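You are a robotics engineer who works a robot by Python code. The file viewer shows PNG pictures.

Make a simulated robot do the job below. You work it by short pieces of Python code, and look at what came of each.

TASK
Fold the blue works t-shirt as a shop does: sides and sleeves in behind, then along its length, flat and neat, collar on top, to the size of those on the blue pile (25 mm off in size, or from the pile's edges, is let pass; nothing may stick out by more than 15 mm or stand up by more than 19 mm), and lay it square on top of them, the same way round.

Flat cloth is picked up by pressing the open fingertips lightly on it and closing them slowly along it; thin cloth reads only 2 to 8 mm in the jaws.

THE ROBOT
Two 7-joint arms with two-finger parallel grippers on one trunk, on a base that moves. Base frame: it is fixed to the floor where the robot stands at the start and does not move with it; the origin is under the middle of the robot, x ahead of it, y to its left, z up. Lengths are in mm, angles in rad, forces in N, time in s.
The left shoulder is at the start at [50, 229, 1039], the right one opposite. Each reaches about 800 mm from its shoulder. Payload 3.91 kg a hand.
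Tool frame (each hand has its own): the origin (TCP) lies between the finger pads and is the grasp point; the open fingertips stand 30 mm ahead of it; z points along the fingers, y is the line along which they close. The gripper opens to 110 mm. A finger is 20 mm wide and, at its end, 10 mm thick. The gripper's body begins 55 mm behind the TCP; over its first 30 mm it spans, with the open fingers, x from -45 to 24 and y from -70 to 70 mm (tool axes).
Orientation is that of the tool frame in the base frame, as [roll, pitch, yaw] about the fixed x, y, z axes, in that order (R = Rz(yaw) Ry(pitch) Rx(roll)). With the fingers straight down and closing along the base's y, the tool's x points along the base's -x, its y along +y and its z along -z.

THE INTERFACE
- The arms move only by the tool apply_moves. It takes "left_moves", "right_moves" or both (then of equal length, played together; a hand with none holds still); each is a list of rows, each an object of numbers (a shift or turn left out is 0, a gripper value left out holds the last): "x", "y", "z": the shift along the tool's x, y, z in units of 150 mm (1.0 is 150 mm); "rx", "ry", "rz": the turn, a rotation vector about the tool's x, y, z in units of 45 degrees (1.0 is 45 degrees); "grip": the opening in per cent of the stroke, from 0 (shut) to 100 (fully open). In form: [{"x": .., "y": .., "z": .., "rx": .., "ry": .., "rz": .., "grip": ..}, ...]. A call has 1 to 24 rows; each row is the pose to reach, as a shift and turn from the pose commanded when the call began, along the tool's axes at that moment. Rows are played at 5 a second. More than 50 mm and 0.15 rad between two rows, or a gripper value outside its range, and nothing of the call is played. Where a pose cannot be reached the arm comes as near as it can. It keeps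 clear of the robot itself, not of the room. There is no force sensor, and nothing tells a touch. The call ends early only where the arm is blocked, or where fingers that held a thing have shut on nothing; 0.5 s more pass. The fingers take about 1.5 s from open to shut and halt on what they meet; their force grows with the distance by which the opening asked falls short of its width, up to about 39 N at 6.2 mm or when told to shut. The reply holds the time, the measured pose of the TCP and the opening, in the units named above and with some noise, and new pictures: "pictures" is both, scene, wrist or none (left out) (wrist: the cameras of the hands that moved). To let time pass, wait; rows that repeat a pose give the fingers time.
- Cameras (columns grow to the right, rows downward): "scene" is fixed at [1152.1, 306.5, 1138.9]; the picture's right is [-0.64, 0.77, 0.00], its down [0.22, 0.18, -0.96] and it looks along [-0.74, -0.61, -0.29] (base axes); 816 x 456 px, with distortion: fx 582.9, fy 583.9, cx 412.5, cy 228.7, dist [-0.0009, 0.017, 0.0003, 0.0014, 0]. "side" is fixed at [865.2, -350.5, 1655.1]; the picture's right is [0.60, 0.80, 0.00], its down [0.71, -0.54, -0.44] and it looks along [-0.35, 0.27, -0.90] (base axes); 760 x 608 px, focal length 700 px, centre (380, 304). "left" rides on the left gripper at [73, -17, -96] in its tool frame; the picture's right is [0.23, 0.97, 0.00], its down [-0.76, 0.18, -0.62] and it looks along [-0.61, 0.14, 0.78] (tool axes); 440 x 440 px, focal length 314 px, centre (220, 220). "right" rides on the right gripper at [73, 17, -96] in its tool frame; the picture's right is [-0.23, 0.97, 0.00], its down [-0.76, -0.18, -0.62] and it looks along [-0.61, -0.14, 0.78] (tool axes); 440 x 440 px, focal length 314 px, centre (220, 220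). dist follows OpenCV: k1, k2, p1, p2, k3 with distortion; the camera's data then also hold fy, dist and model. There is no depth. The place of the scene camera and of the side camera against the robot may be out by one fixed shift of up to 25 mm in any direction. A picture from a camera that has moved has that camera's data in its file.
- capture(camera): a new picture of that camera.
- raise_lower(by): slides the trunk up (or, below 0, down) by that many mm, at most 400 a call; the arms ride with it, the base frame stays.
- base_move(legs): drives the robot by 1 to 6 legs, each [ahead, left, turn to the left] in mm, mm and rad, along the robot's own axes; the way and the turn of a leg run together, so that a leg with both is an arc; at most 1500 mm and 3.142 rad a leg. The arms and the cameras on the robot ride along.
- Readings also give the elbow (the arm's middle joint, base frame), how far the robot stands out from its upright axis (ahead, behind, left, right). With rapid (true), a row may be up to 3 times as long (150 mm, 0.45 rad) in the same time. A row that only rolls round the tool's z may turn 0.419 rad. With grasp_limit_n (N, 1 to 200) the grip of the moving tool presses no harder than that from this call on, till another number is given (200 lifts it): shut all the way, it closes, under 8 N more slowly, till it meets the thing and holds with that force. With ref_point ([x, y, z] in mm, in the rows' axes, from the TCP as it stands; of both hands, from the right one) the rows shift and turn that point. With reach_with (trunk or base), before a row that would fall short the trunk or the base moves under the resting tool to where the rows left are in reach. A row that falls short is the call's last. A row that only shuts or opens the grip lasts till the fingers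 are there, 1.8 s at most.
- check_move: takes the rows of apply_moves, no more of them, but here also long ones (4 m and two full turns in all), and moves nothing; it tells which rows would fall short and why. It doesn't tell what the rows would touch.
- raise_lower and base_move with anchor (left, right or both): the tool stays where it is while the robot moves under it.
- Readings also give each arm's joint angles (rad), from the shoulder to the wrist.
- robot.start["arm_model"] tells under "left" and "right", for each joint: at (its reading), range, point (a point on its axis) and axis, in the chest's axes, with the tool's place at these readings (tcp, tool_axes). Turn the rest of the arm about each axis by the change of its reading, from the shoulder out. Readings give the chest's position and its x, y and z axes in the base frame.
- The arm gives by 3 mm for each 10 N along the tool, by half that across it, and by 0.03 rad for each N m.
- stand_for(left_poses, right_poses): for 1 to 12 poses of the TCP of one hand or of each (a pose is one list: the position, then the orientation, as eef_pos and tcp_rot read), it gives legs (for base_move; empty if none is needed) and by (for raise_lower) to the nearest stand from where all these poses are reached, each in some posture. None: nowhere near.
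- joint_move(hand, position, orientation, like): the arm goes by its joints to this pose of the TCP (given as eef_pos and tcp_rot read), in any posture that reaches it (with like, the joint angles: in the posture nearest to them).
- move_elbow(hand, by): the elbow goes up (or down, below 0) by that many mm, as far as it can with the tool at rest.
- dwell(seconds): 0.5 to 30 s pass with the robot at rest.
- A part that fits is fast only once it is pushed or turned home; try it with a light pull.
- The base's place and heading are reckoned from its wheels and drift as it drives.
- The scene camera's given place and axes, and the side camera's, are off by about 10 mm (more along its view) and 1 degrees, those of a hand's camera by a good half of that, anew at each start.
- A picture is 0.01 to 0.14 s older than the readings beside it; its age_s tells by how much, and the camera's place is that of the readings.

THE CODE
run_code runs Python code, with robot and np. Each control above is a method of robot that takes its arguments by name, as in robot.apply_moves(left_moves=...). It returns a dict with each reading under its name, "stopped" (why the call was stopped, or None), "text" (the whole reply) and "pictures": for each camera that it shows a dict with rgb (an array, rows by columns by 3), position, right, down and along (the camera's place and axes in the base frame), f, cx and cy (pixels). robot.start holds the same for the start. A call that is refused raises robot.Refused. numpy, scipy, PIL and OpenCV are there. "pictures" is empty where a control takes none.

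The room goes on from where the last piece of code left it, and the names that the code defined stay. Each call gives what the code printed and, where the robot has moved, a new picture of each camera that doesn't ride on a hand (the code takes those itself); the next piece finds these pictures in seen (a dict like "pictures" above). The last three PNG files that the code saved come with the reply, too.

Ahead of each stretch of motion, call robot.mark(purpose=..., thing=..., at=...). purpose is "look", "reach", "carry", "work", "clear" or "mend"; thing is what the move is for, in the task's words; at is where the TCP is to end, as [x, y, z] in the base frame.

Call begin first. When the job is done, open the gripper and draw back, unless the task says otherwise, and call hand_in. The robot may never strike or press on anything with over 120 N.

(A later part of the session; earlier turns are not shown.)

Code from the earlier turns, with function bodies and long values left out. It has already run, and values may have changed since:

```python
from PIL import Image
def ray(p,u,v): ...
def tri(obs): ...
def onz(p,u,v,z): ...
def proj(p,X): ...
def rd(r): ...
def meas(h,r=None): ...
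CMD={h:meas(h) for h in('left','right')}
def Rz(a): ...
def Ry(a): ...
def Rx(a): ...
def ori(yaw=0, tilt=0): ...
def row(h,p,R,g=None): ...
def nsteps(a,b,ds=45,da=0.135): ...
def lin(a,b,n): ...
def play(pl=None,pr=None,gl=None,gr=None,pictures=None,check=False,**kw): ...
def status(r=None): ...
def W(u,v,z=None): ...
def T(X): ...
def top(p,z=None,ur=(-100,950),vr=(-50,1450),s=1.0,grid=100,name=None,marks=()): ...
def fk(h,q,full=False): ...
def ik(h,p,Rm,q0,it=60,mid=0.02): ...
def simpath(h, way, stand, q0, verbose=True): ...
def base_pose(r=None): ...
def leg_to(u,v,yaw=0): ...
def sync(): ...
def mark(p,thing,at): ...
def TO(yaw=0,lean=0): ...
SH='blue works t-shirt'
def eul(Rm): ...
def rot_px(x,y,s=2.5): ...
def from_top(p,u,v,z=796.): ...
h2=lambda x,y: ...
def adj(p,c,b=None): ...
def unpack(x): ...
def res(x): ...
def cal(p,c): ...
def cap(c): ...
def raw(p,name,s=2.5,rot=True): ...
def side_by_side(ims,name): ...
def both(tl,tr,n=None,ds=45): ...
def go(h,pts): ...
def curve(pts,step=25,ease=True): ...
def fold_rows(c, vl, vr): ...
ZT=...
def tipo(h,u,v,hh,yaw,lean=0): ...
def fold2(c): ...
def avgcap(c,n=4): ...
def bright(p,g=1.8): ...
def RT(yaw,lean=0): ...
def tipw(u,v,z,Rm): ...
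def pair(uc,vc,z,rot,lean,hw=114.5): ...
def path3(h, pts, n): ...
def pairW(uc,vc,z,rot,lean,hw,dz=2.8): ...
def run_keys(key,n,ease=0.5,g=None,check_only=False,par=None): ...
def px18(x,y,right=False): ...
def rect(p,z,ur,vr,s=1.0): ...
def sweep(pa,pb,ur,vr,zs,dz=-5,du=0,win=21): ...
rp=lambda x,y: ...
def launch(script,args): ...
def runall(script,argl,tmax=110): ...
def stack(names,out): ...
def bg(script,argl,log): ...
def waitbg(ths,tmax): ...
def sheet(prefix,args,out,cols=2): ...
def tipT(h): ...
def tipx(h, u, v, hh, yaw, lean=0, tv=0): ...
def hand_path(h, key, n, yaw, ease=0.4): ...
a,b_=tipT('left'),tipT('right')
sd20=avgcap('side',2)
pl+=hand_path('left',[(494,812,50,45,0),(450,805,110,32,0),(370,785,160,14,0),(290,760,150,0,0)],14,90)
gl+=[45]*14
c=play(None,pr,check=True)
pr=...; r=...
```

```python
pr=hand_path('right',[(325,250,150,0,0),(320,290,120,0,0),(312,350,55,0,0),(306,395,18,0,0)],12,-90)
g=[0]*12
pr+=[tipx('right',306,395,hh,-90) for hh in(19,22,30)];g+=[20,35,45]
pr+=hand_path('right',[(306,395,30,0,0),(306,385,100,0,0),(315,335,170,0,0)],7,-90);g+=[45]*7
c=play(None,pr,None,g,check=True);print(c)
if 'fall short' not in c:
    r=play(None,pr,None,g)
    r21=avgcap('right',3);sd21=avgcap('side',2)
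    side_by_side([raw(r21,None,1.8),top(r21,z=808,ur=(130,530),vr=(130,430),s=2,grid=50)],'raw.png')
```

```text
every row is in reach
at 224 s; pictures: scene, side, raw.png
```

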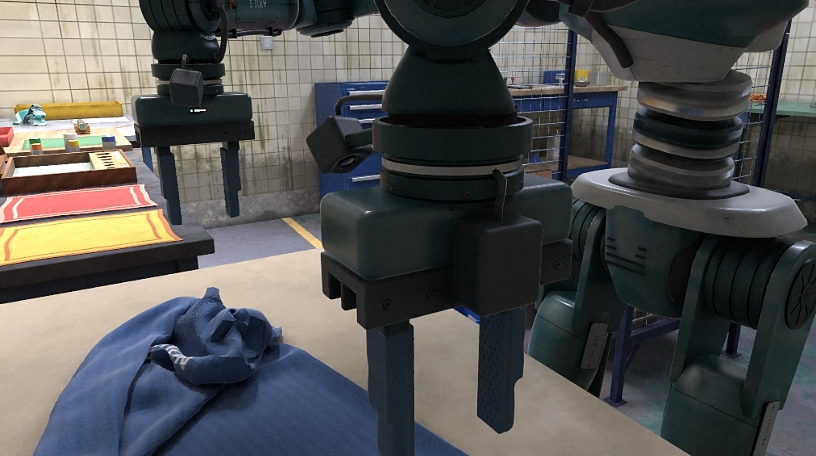

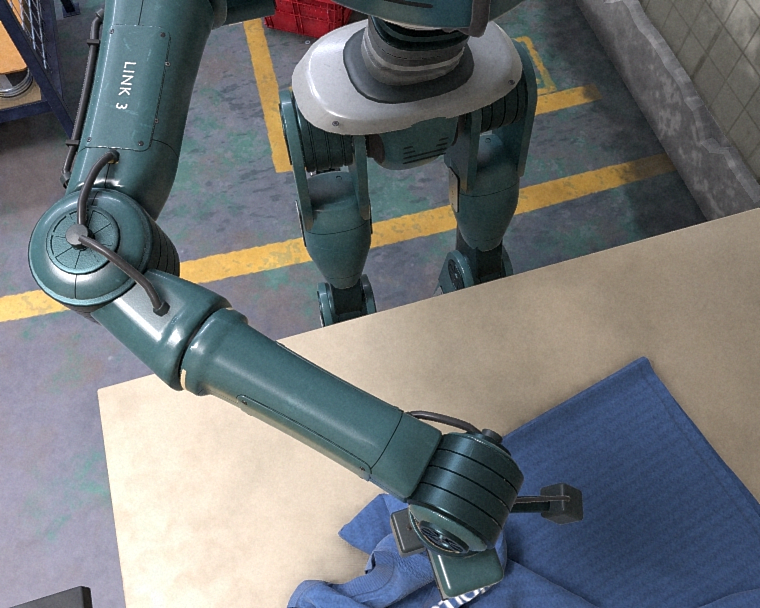

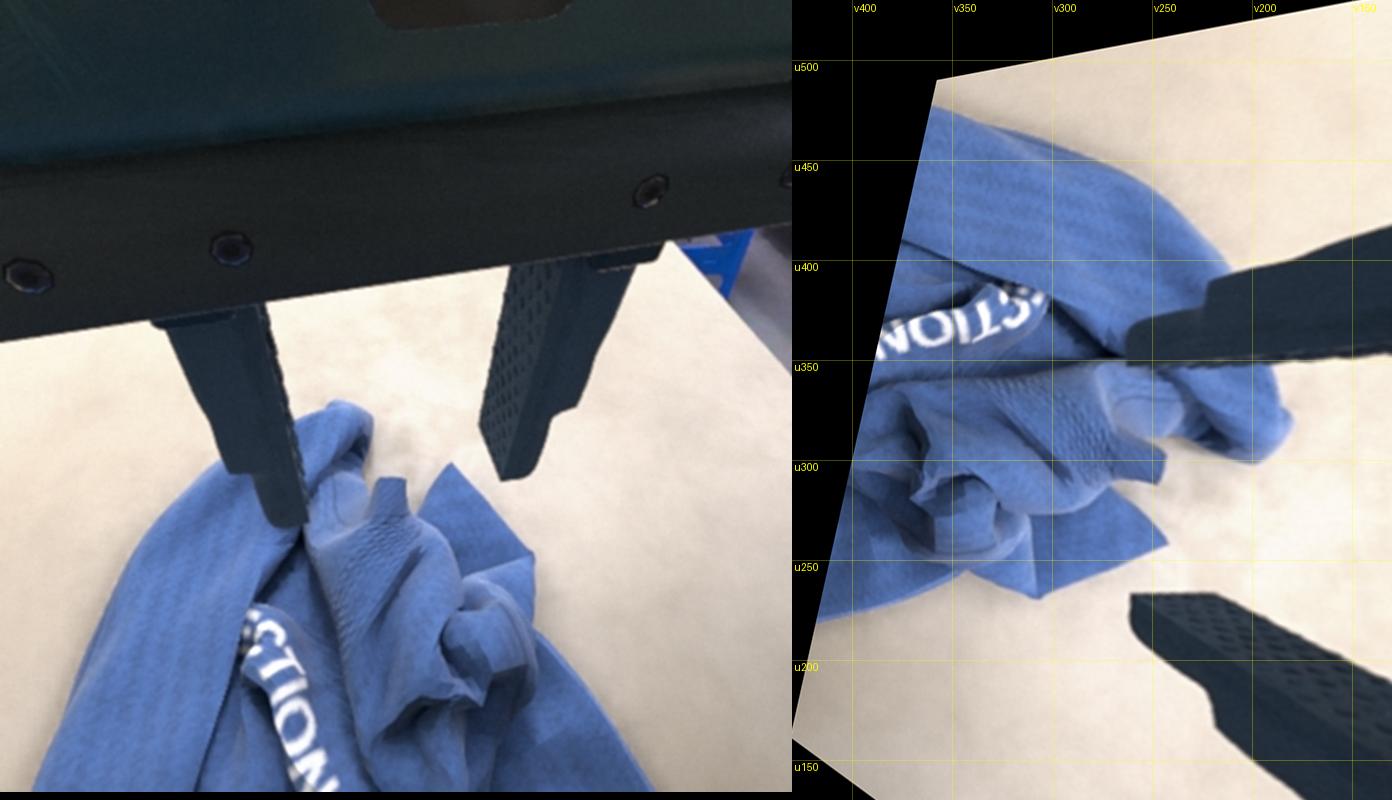

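```python
r21=avgcap('right',5);sd21=avgcap('side',5);sc21=avgcap('scene',5);l21=avgcap('left',2)
A=Image.fromarray(bright(r21,1.3)['rgb'][::-1,::-1][200:440,110:350]).resize((720,720),Image.BICUBIC)
B=Image.fromarray(bright(sd21,1.5)['rgb'][488:608,280:460]).resize((900,600),Image.BICUBIC)
side_by_side([A,B],'raw.png')
side_by_side([Image.fromarray(bright(sc21,2)['rgb'][270:410,130:310]).resize((900,700),Image.BICUBIC),top(bright(l21,1.3),z=808,ur=(120,480),vr=(650,850),s=2,grid=50)],'z2.png')
print('hem corner',T(onz(sd21,646,357,806)),'hem on',T(onz(sd21,759,497,806)),'seam',T(onz(sd21,510,432,806)))
```

```text
hem corner [164.  689.8 806. ] hem on [365.8 737.3 806. ] seam [206.7 482.9 806. ]
at 224 s; pictures: raw.png, z2.png
```

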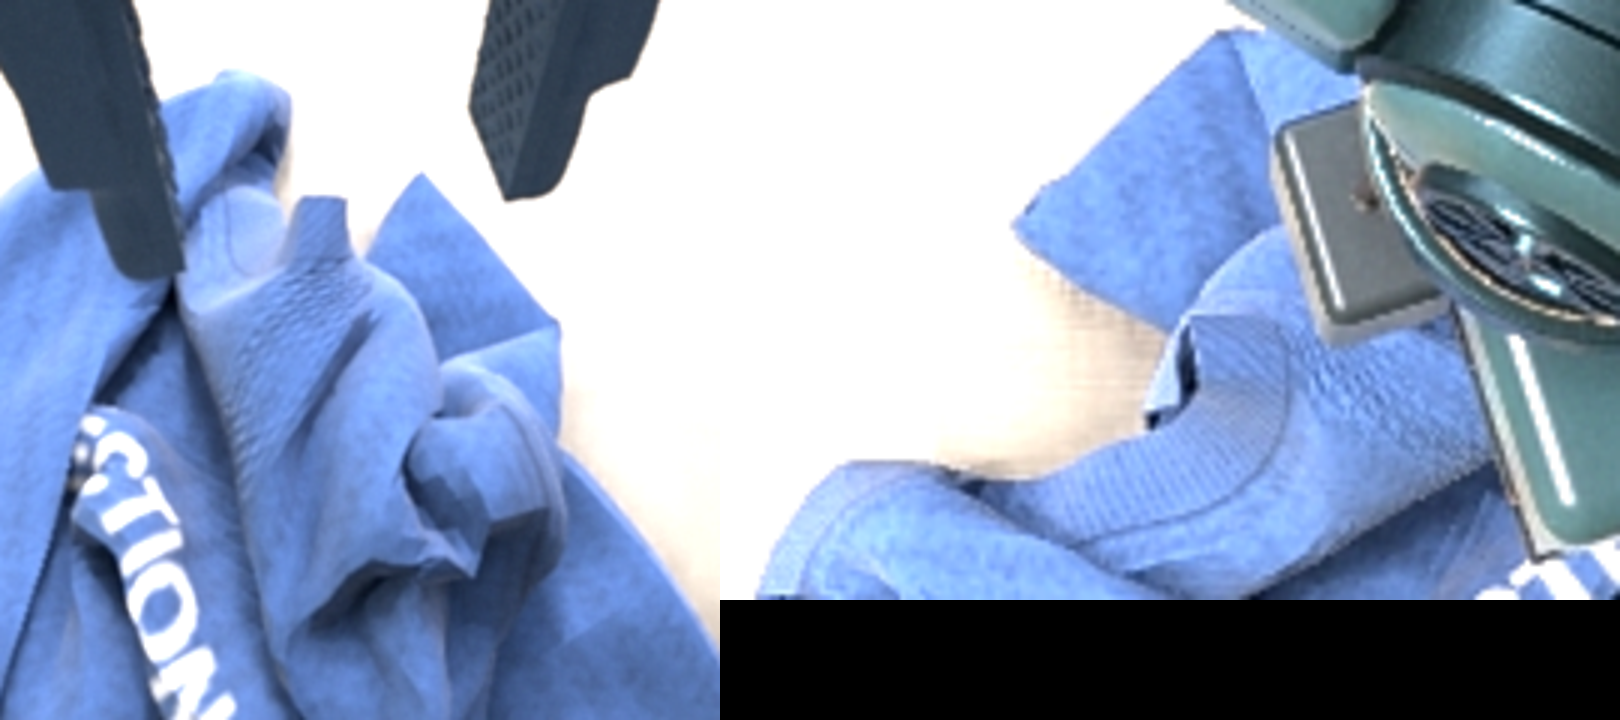

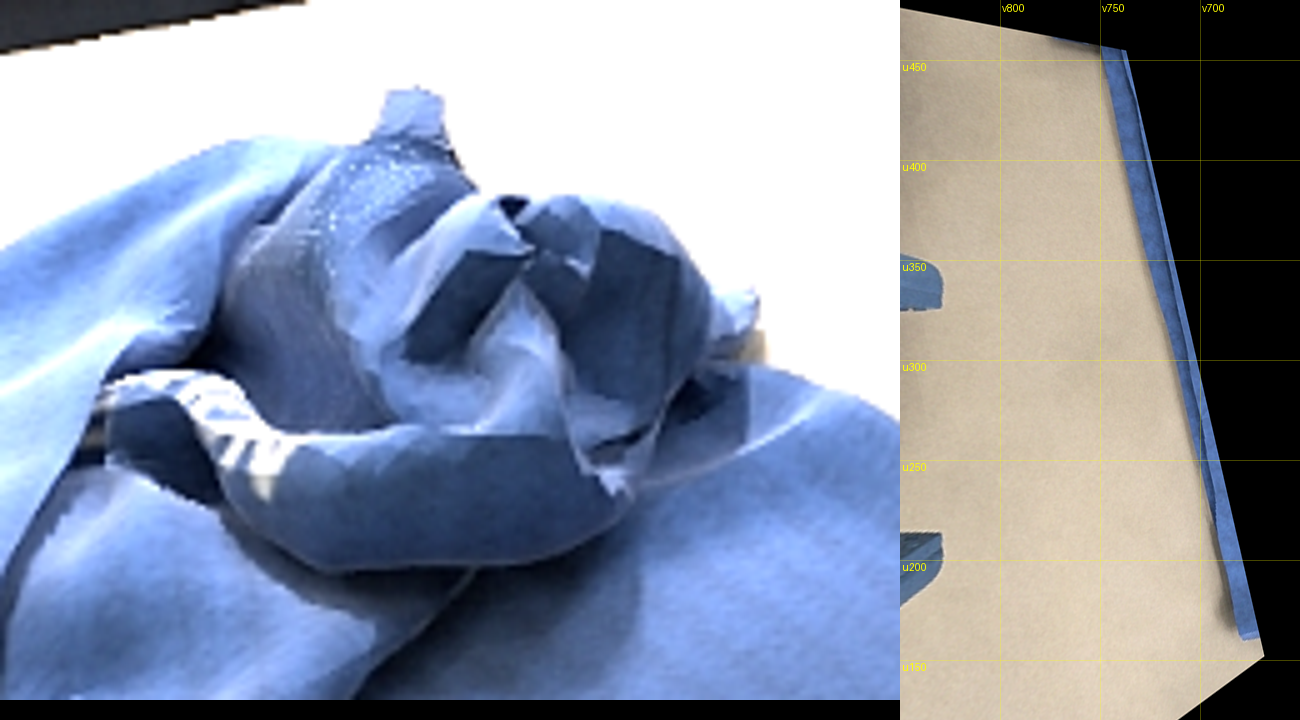

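```python
for o in([(sd21,373.6,551),(r21,215,174),(sc21,218.6,288)],[(r21,229,174.3),(sc21,207.6,288)]):
    X,e=tri(o);print(T(X),e)
TIP=T(tri([(sd21,373.6,551),(r21,215,174),(sc21,218.6,288)])[0])
tl=tipx('left',336,696,45,103.6);tr=tipx('right',TIP[0]+6,TIP[1]+12,TIP[2]-800.7+35,-90)
pl,pr=both(tl,tr,n=8)
c=play(pl,pr,45,36,check=True);print(c)
if 'fall short' not in c:
    mark('mend',SH,tr[0])
    r=play(pl,pr,45,36);status()
    r22=avgcap('right',3);l22=avgcap('left',3)
    side_by_side([raw(bright(r22,1.2),None,1.8),top(bright(r22,1.2),z=TIP[2]-5,ur=(240,370),vr=(220,340),s=5,grid=25),top(bright(l22,1.3),z=808,ur=(230,450),vr=(650,780),s=3.2,grid=25,marks=[(336,696)])],'raw.png')
```

```text
[298.8 279.1 865.2] [1.2, 1.4, 0.4]
[310.2 275.9 866.2] [0.9, 0.9]
every row is in reach
left [955.3  77.2 881.8] err [-0.5 -0.9  0.8] ang 0.002 grip 49.9 q [1.361, 0.386, -1.939, 0.929, -1.459, 1.098, -0.777] elb [774.0, 275.0, 1206.9]
right [ 787.5 -291.7  930.2] err [-0.5  0.  -0. ] ang 0.003 grip 39.4 q [1.243, 0.553, -1.527, 1.244, -1.796, 1.361, -0.866] elb [506.9, -376.1, 1186.9]
t 226.4 base [344.1, 85.0, -0.348] chest [344.8, 82.5, 1274.5]
at 226 s; pictures: scene, side, raw.png
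```

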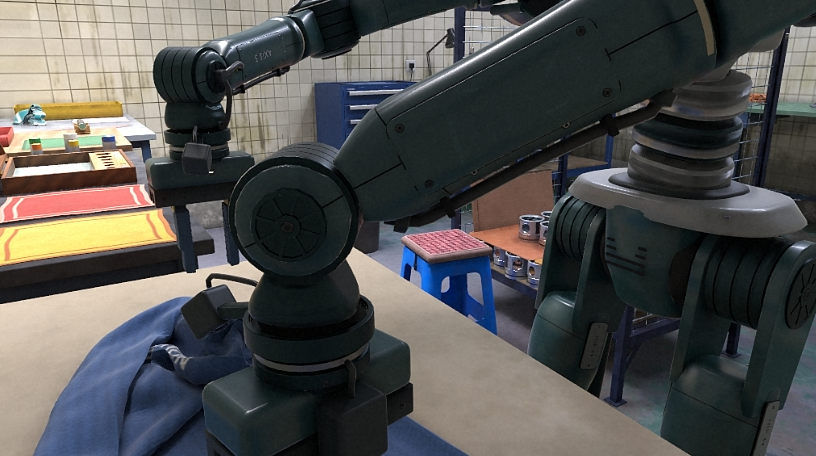

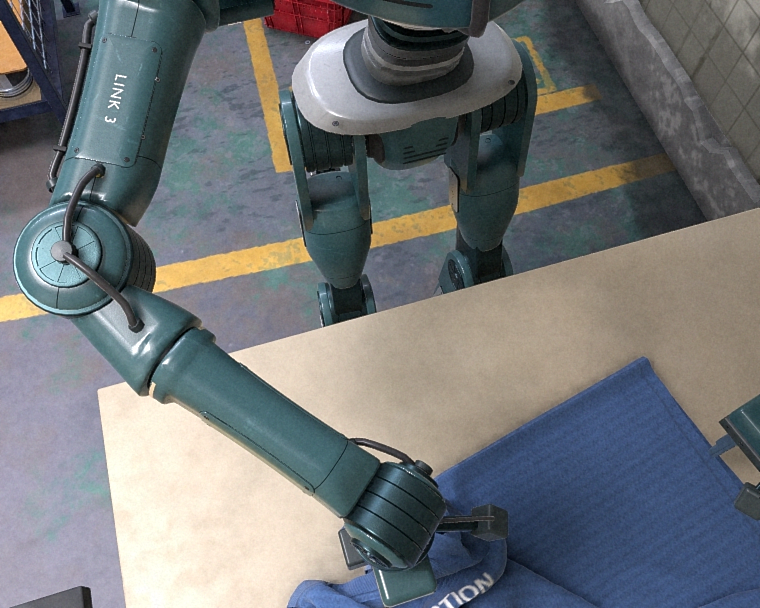

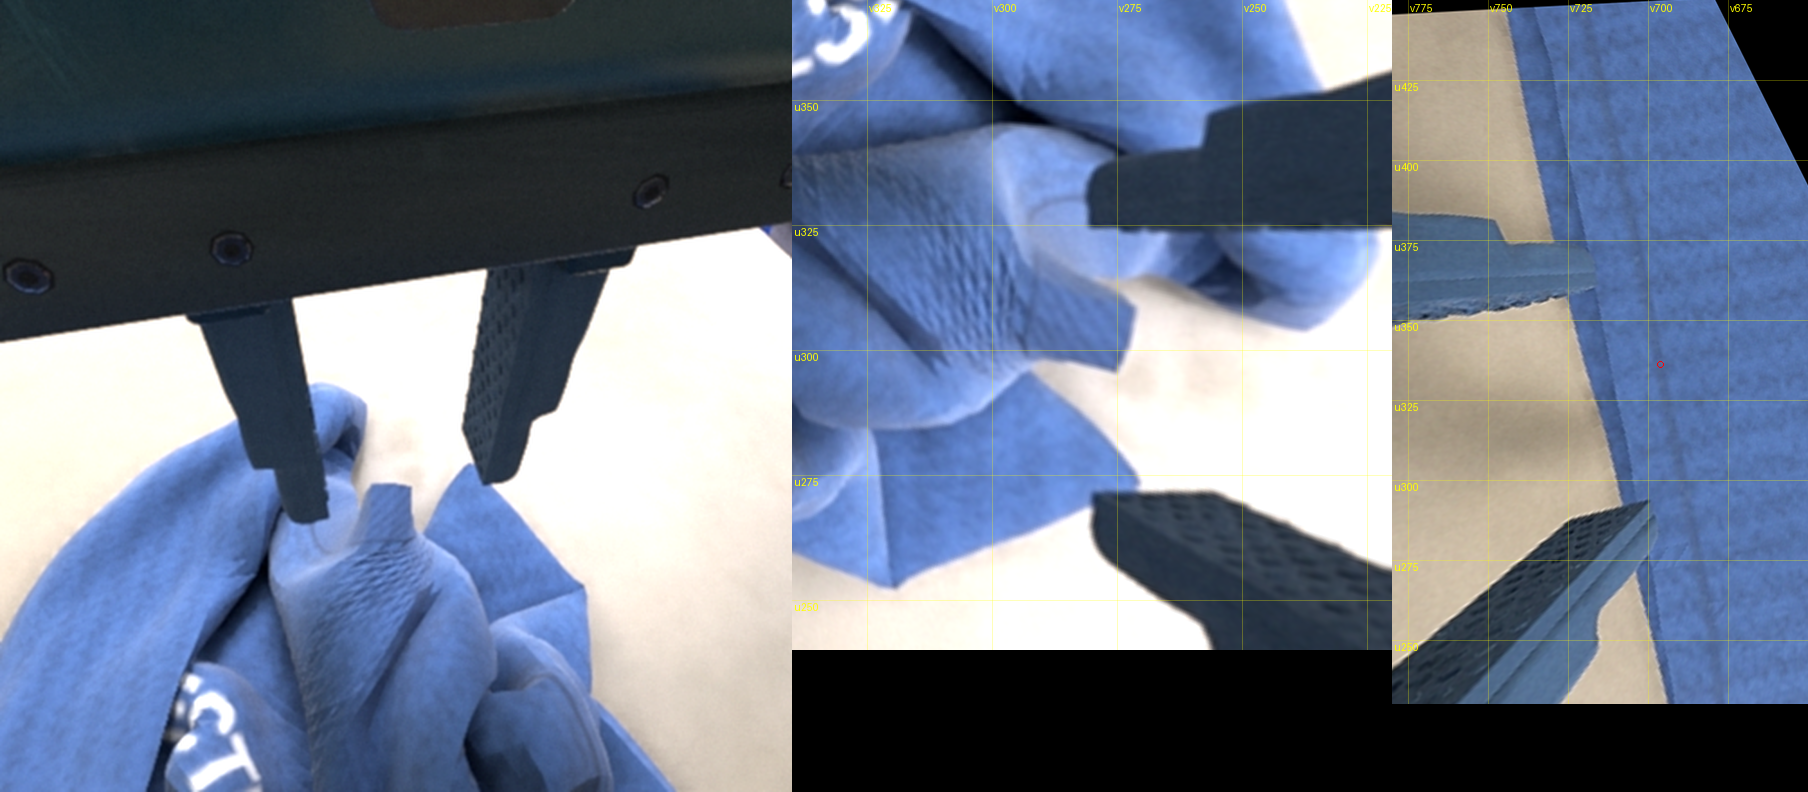

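```python
pl=[tipx('left',337,693,hh,103.6) for hh in(30,16,7,1,-2)];pr=[tipx('right',305,293,hh,-90) for hh in(82,64,52,45,42)]
r=play(pl,pr);e=meas('left')[0][2]-CMD['left'][0][2];print(e)
hh=-2+e-3.5 if e>0.8 else -5
gl=[40,35,30,25,20,15,0,0];gr=[32,28,24,20,16,12,0,0]
r=play([tipx('left',337,693,hh+0.05*i,103.6) for i in range(8)],[tipx('right',305,293,42+0.05*i,-90) for i in range(8)],gl,gr);status()
side_by_side([raw(bright(cap('left'),1.3),None,1.5),raw(bright(cap('right'),1.3),None,1.5)],'raw.png')
```

```text
3.1000000000001364
left [956.5  73.5 837.2] err [ 0.8 -1.4  3.2] ang 0.006 grip 3.1 q [1.255, 0.298, -1.925, 0.745, -1.454, 1.044, -0.859] elb [763.1, 251.1, 1175.2]
right [ 788.4 -289.9  873.3] err [-0.4  0.1  0.2] ang 0.006 grip 3.1 q [1.155, 0.49, -1.552, 1.119, -1.834, 1.251, -0.908] elb [512.1, -359.0, 1161.1]
t 236.5 base [344.1, 85.0, -0.348] chest [344.4, 82.5, 1274.5]
at 237 s; pictures: scene, side, raw.png
```

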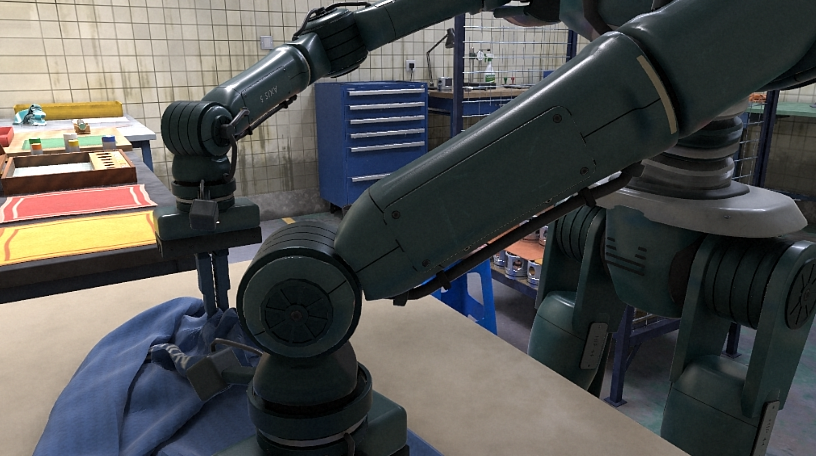

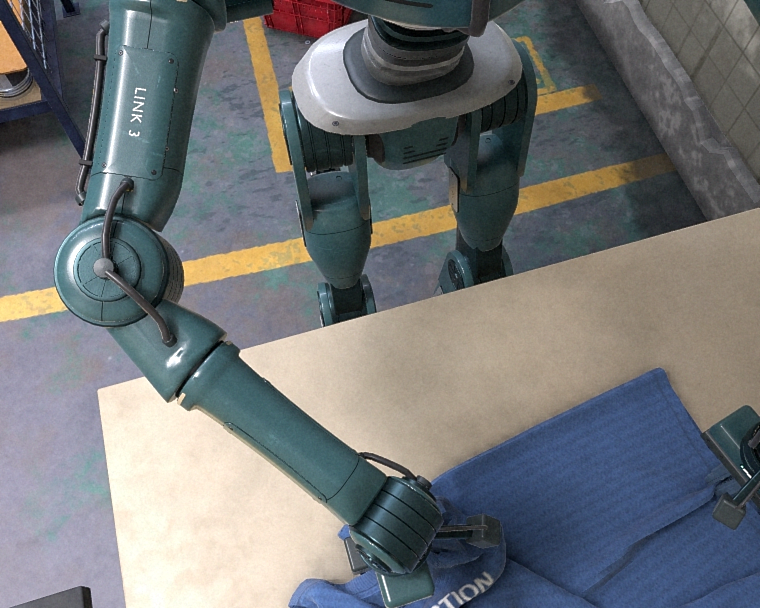

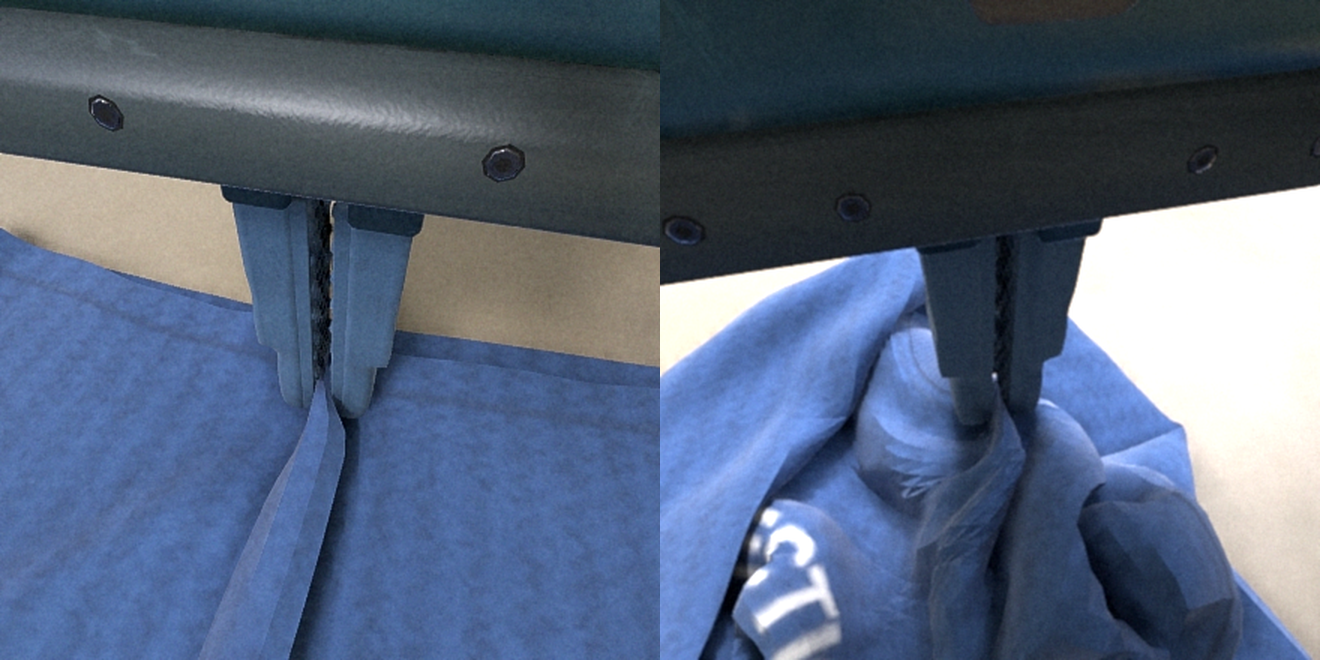

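```python
import inspect
print(status())
```

```text
left [956.5  73.5 837.2] err [ 0.8 -1.4  3.2] ang 0.006 grip 3.1 q [1.255, 0.298, -1.925, 0.745, -1.454, 1.044, -0.859] elb [763.1, 251.1, 1175.2]
right [ 788.4 -289.9  873.3] err [-0.4  0.1  0.2] ang 0.006 grip 3.1 q [1.155, 0.49, -1.552, 1.119, -1.834, 1.251, -0.908] elb [512.1, -359.0, 1161.1]
t 236.5 base [344.1, 85.0, -0.348] chest [344.4, 82.5, 1274.5]
None
at 237 s; pictures: none, as the robot has not moved
```

```python
ps=avgcap('side',3);pc=avgcap('scene',3);pl_=avgcap('left',3);pr_=avgcap('right',3)
a=top(ps,z=ZT,ur=(-50,650),vr=(0,900),s=1.2,name='a.png')
side_by_side([raw(pl_,None,1.8),raw(pr_,None,1.8)],'b.png')
Image.fromarray(pc['rgb']).resize((1632,912),Image.LANCZOS).save('c.png')
print(ZT, tipT('left'),tipT('right'))
import os
print(os.listdir('.'))
```

```text
803.0 [337.  693.  803.9] [305. 293. 843.]
['l1.png', 'r3.png', 'now.json', 'tsd.png', '.link', 'left0.png', 'r.png', 'sd.png', '.new', 'left2.png', 'a.png', 'l3.png', 'raw.png', 'top.png', 'C_71_17_0.15_80.out.bmp', '.mark', 'C_80_17_0.15_35.out.bmp', 'c.png', 'sc.png', 'side0.png', 't3.png', '.shown', 'C_62_17_0.15_35.out.bmp', 'z1.png', 'C_18_17_0.15_80.out.bmp', 'expA.py', 'right0.png', 'l.png', 'scene0.png', 'right2.png', 'C_62_17_0.15_80.out.bmp', 't2.png', 'mycloth.py', 'expC.py', 'printed.txt', 'C_71_17_0.15_35.out.bmp', 'C_80_17_0.15_80.out.bmp', 'A_18_17_0.15.out.bmp', 'B_71_17_35.out.bmp', '__pycache__', 'C_18_17_0.15_35.out.bmp', 'pics', 'z2.png', 'A_53_17_0.15.out.bmp', 'sim.png', 't1.png', 'B_18_17_36.out.bmp', 'A_71_17_0.15.out.bmp', 'A_88_17_0.15.out.bmp', 'sc_a.png', 'expB.py', 'tsc.png', 'b.png']
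at 238 s; pictures: a.png, b.png, c.png
```

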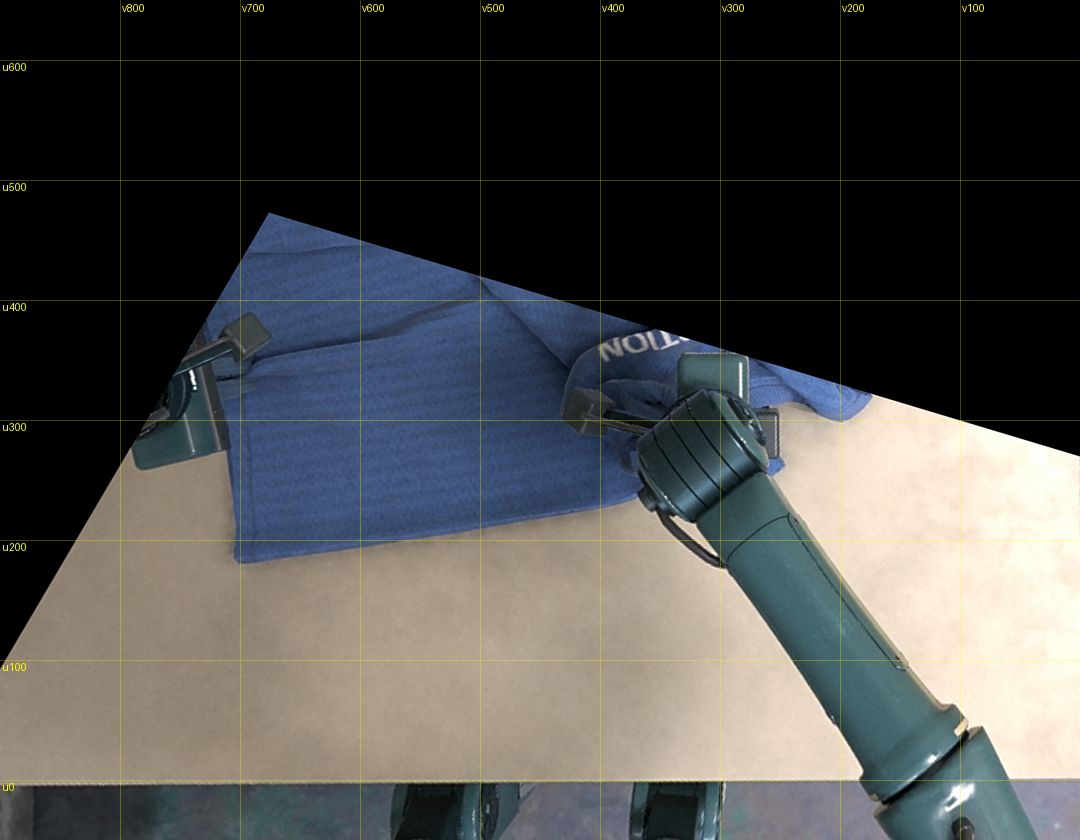

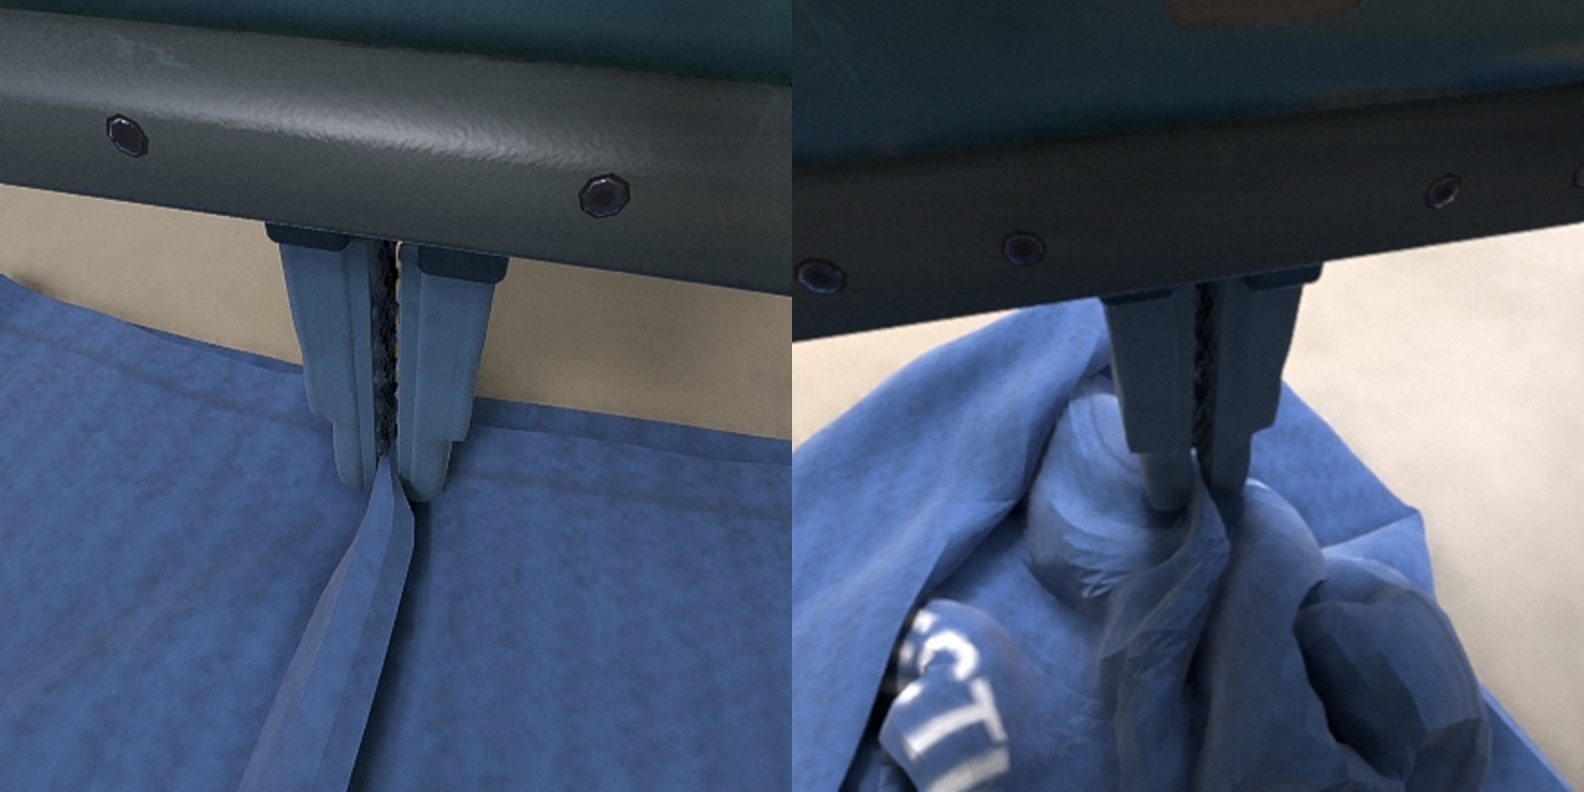

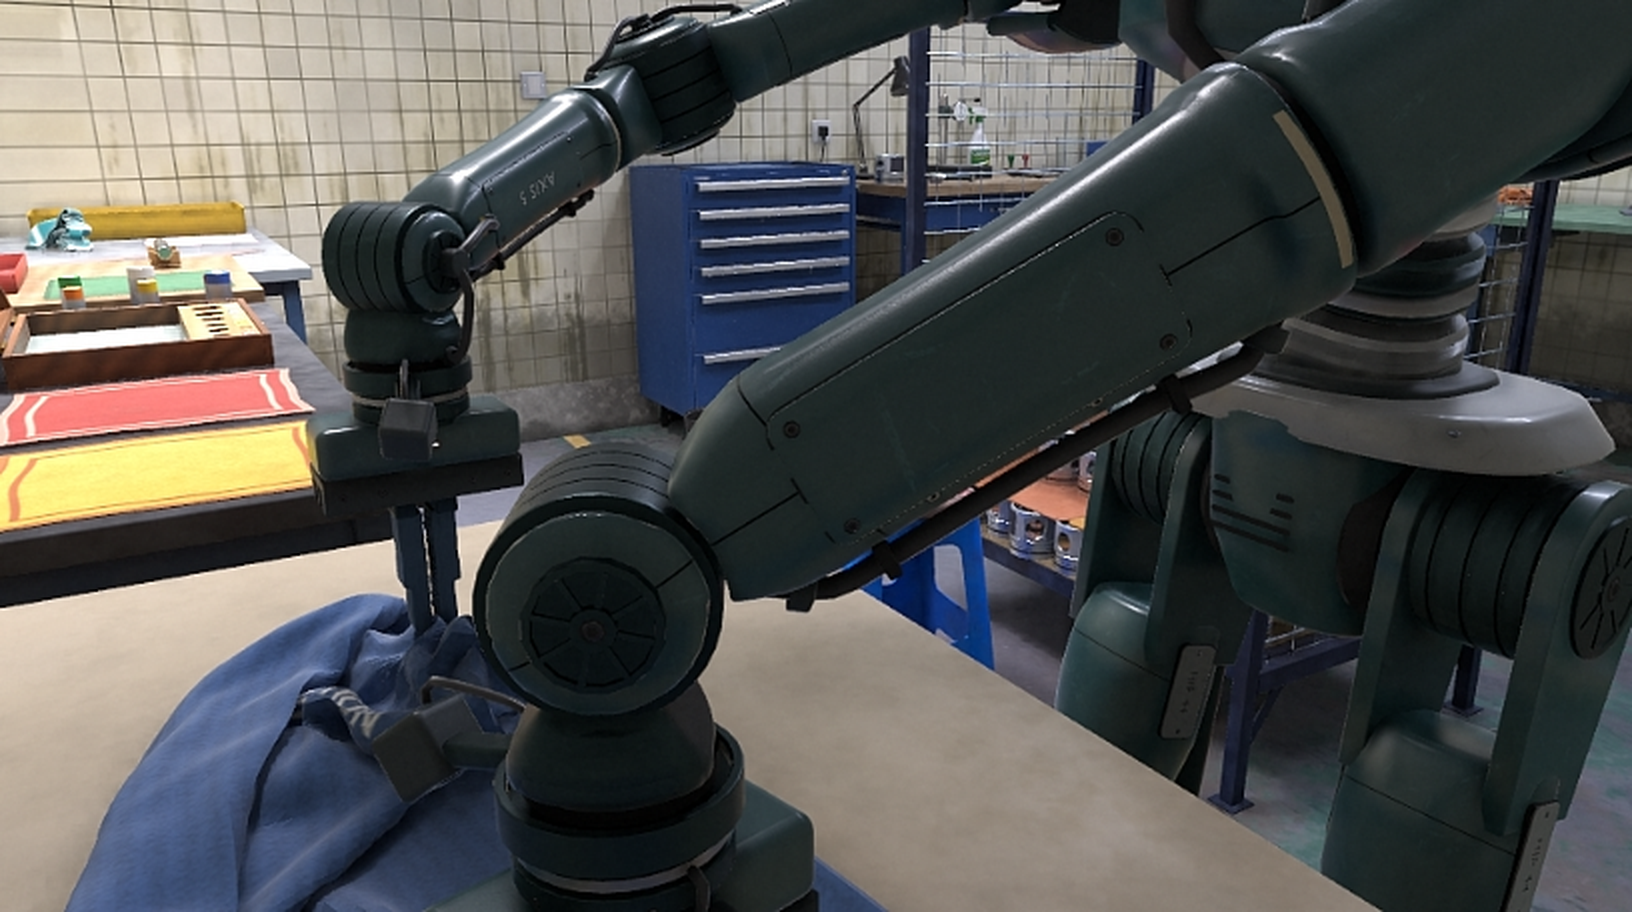

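```python
import glob
fs=sorted(glob.glob('pics/*.png'))
print(fs[-40:])
a=top(sd21,z=ZT,ur=(120,480),vr=(520,820),s=2.4,grid=50);b=top(ps,z=ZT,ur=(120,480),vr=(520,820),s=2.4,grid=50)
side_by_side([a,b],'a.png')
side_by_side([raw(l21,None,1.8),raw(l22,None,1.8)],'b.png')
a=top(l21,z=ZT,ur=(230,450),vr=(600,780),s=4,grid=50);b=top(pl_,z=ZT,ur=(230,450),vr=(600,780),s=4,grid=50)
side_by_side([a,b],'c.png')
```

```text
['pics/283_right.png', 'pics/284_right.png', 'pics/285_right.png', 'pics/286_right.png', 'pics/287_side.png', 'pics/288_side.png', 'pics/289_side.png', 'pics/290_side.png', 'pics/291_side.png', 'pics/292_scene.png', 'pics/293_scene.png', 'pics/294_scene.png', 'pics/295_scene.png', 'pics/296_scene.png', 'pics/297_left.png', 'pics/298_left.png', 'pics/301_right.png', 'pics/302_right.png', 'pics/303_right.png', 'pics/304_left.png', 'pics/305_left.png', 'pics/306_left.png', 'pics/307_scene.png', 'pics/307_side.png', 'pics/310_left.png', 'pics/311_right.png', 'pics/312_scene.png', 'pics/312_side.png', 'pics/313_side.png', 'pics/314_side.png', 'pics/315_side.png', 'pics/316_scene.png', 'pics/317_scene.png', 'pics/318_scene.png', 'pics/319_left.png', 'pics/320_left.png', 'pics/321_left.png', 'pics/322_right.png', 'pics/323_right.png', 'pics/324_right.png']
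at 238 s; pictures: a.png, b.png, c.png
```

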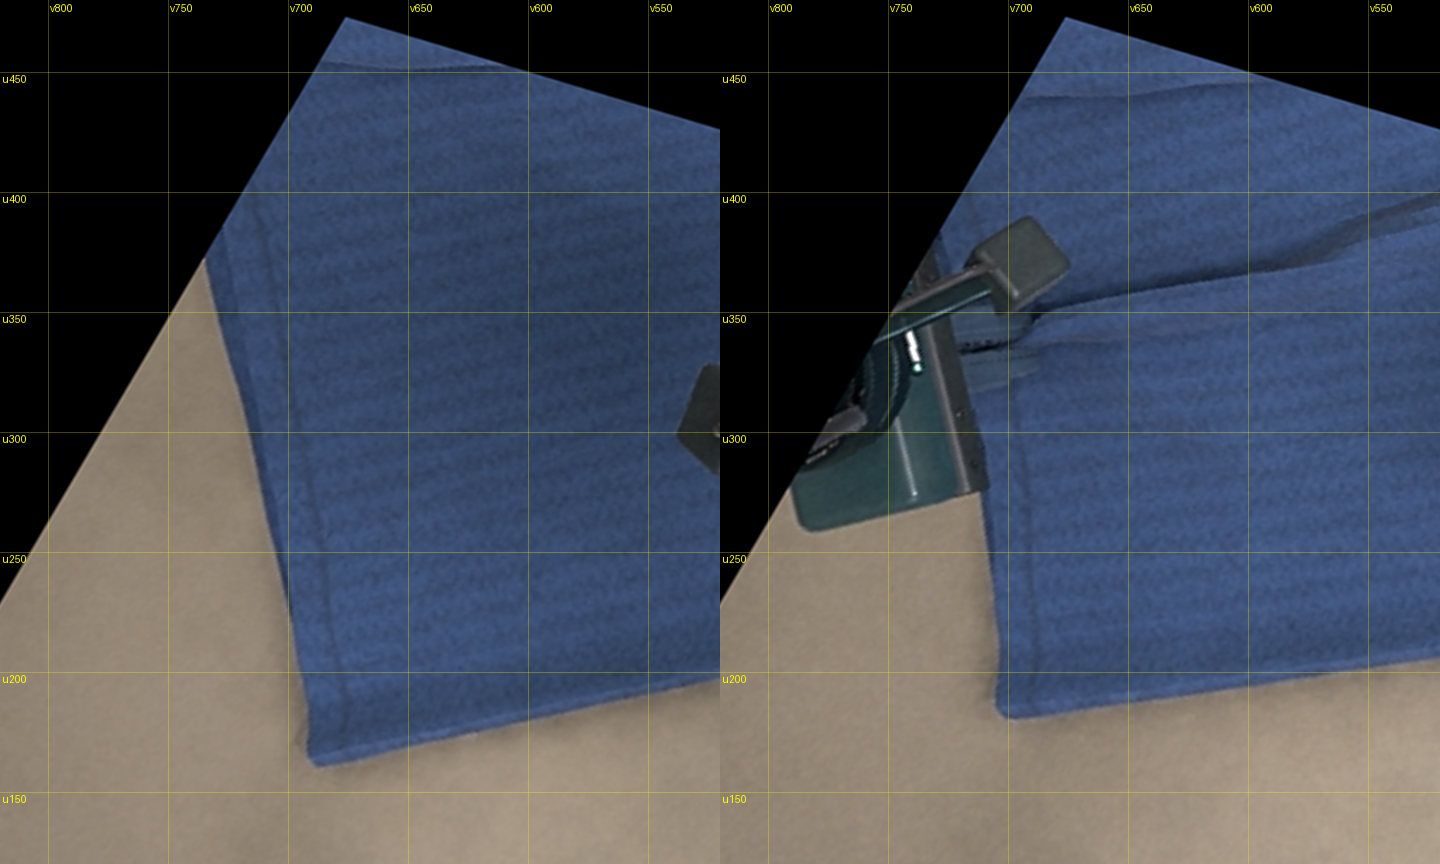

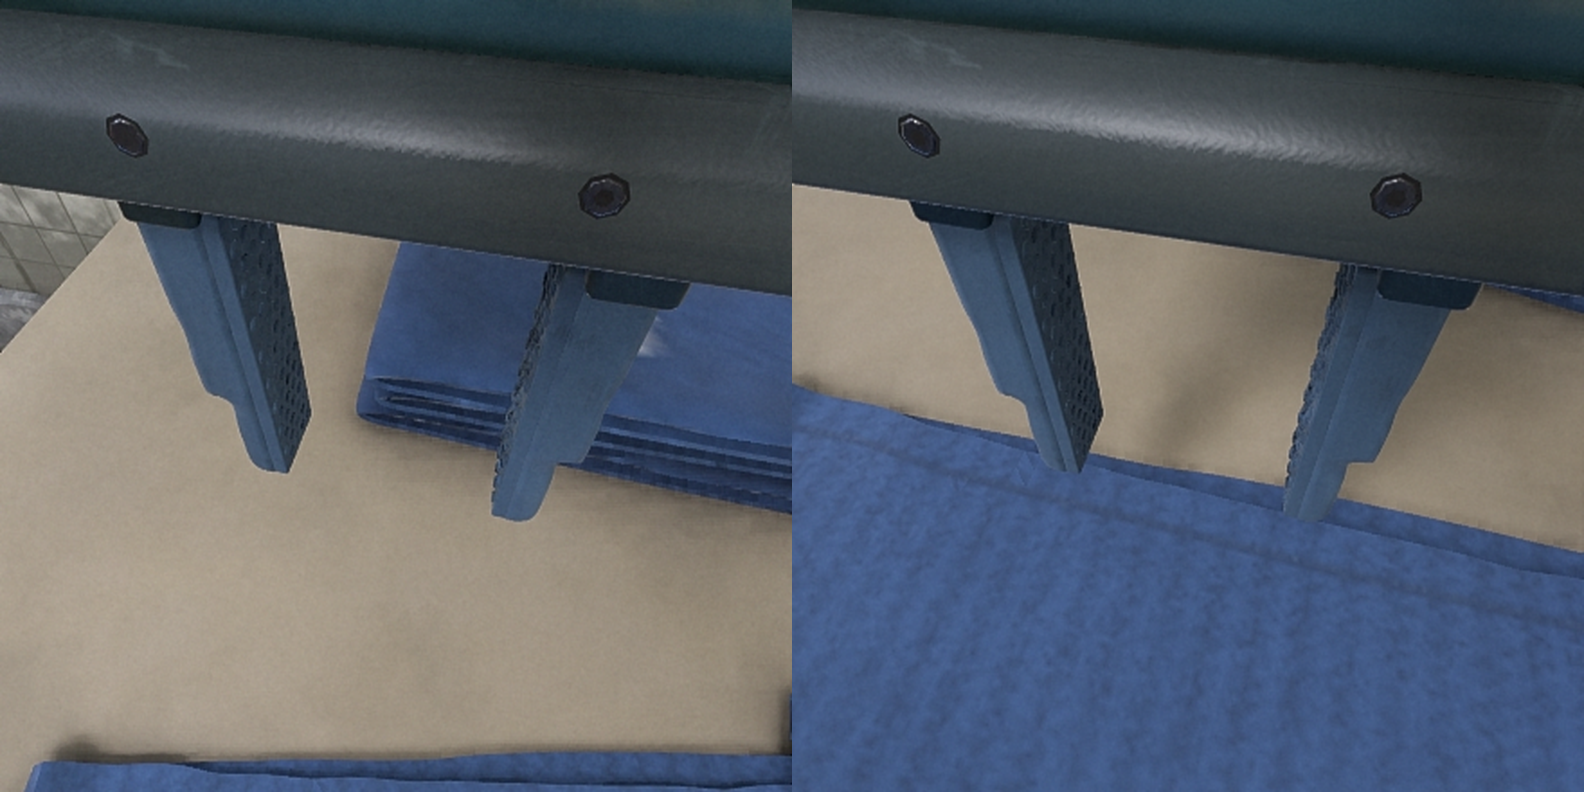

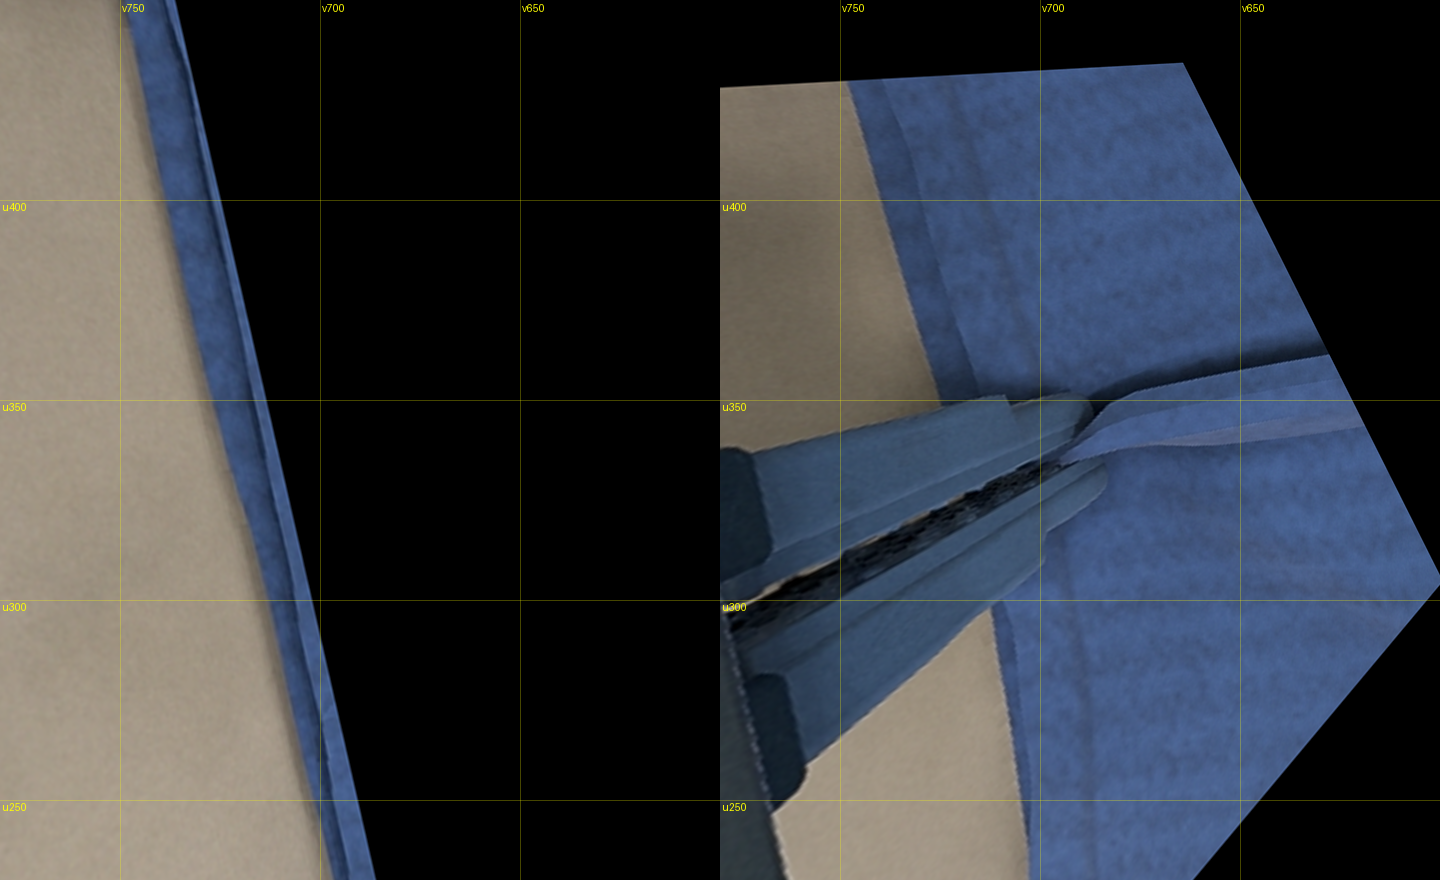

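```python
tl=tipo('left',337,695,35,102);tr=tipo('right',305,290,80,-90)
mark('work',SH,tl[0])
pl,pr=both(tl,tr,n=3)
r=play(pl,pr,0,0);status()
l23=avgcap('left',3)
side_by_side([raw(pl_,None,1.8),raw(l23,None,1.8)],'b.png')
```

```text
left [956.7  76.2 872. ] err [ 0.3 -0.6  1. ] ang 0.003 grip 3.1 q [1.335, 0.368, -1.927, 0.887, -1.464, 1.093, -0.824] elb [772.0, 270.1, 1199.0]
right [ 787.4 -293.5  910.7] err [-0.4 -0.7  0. ] ang 0.004 grip 3.1 q [1.211, 0.539, -1.534, 1.21, -1.813, 1.321, -0.88] elb [507.0, -371.9, 1178.1]
t 239.1 base [344.1, 85.0, -0.348] chest [345.1, 82.4, 1274.6]
at 240 s; pictures: scene, side, b.png
```

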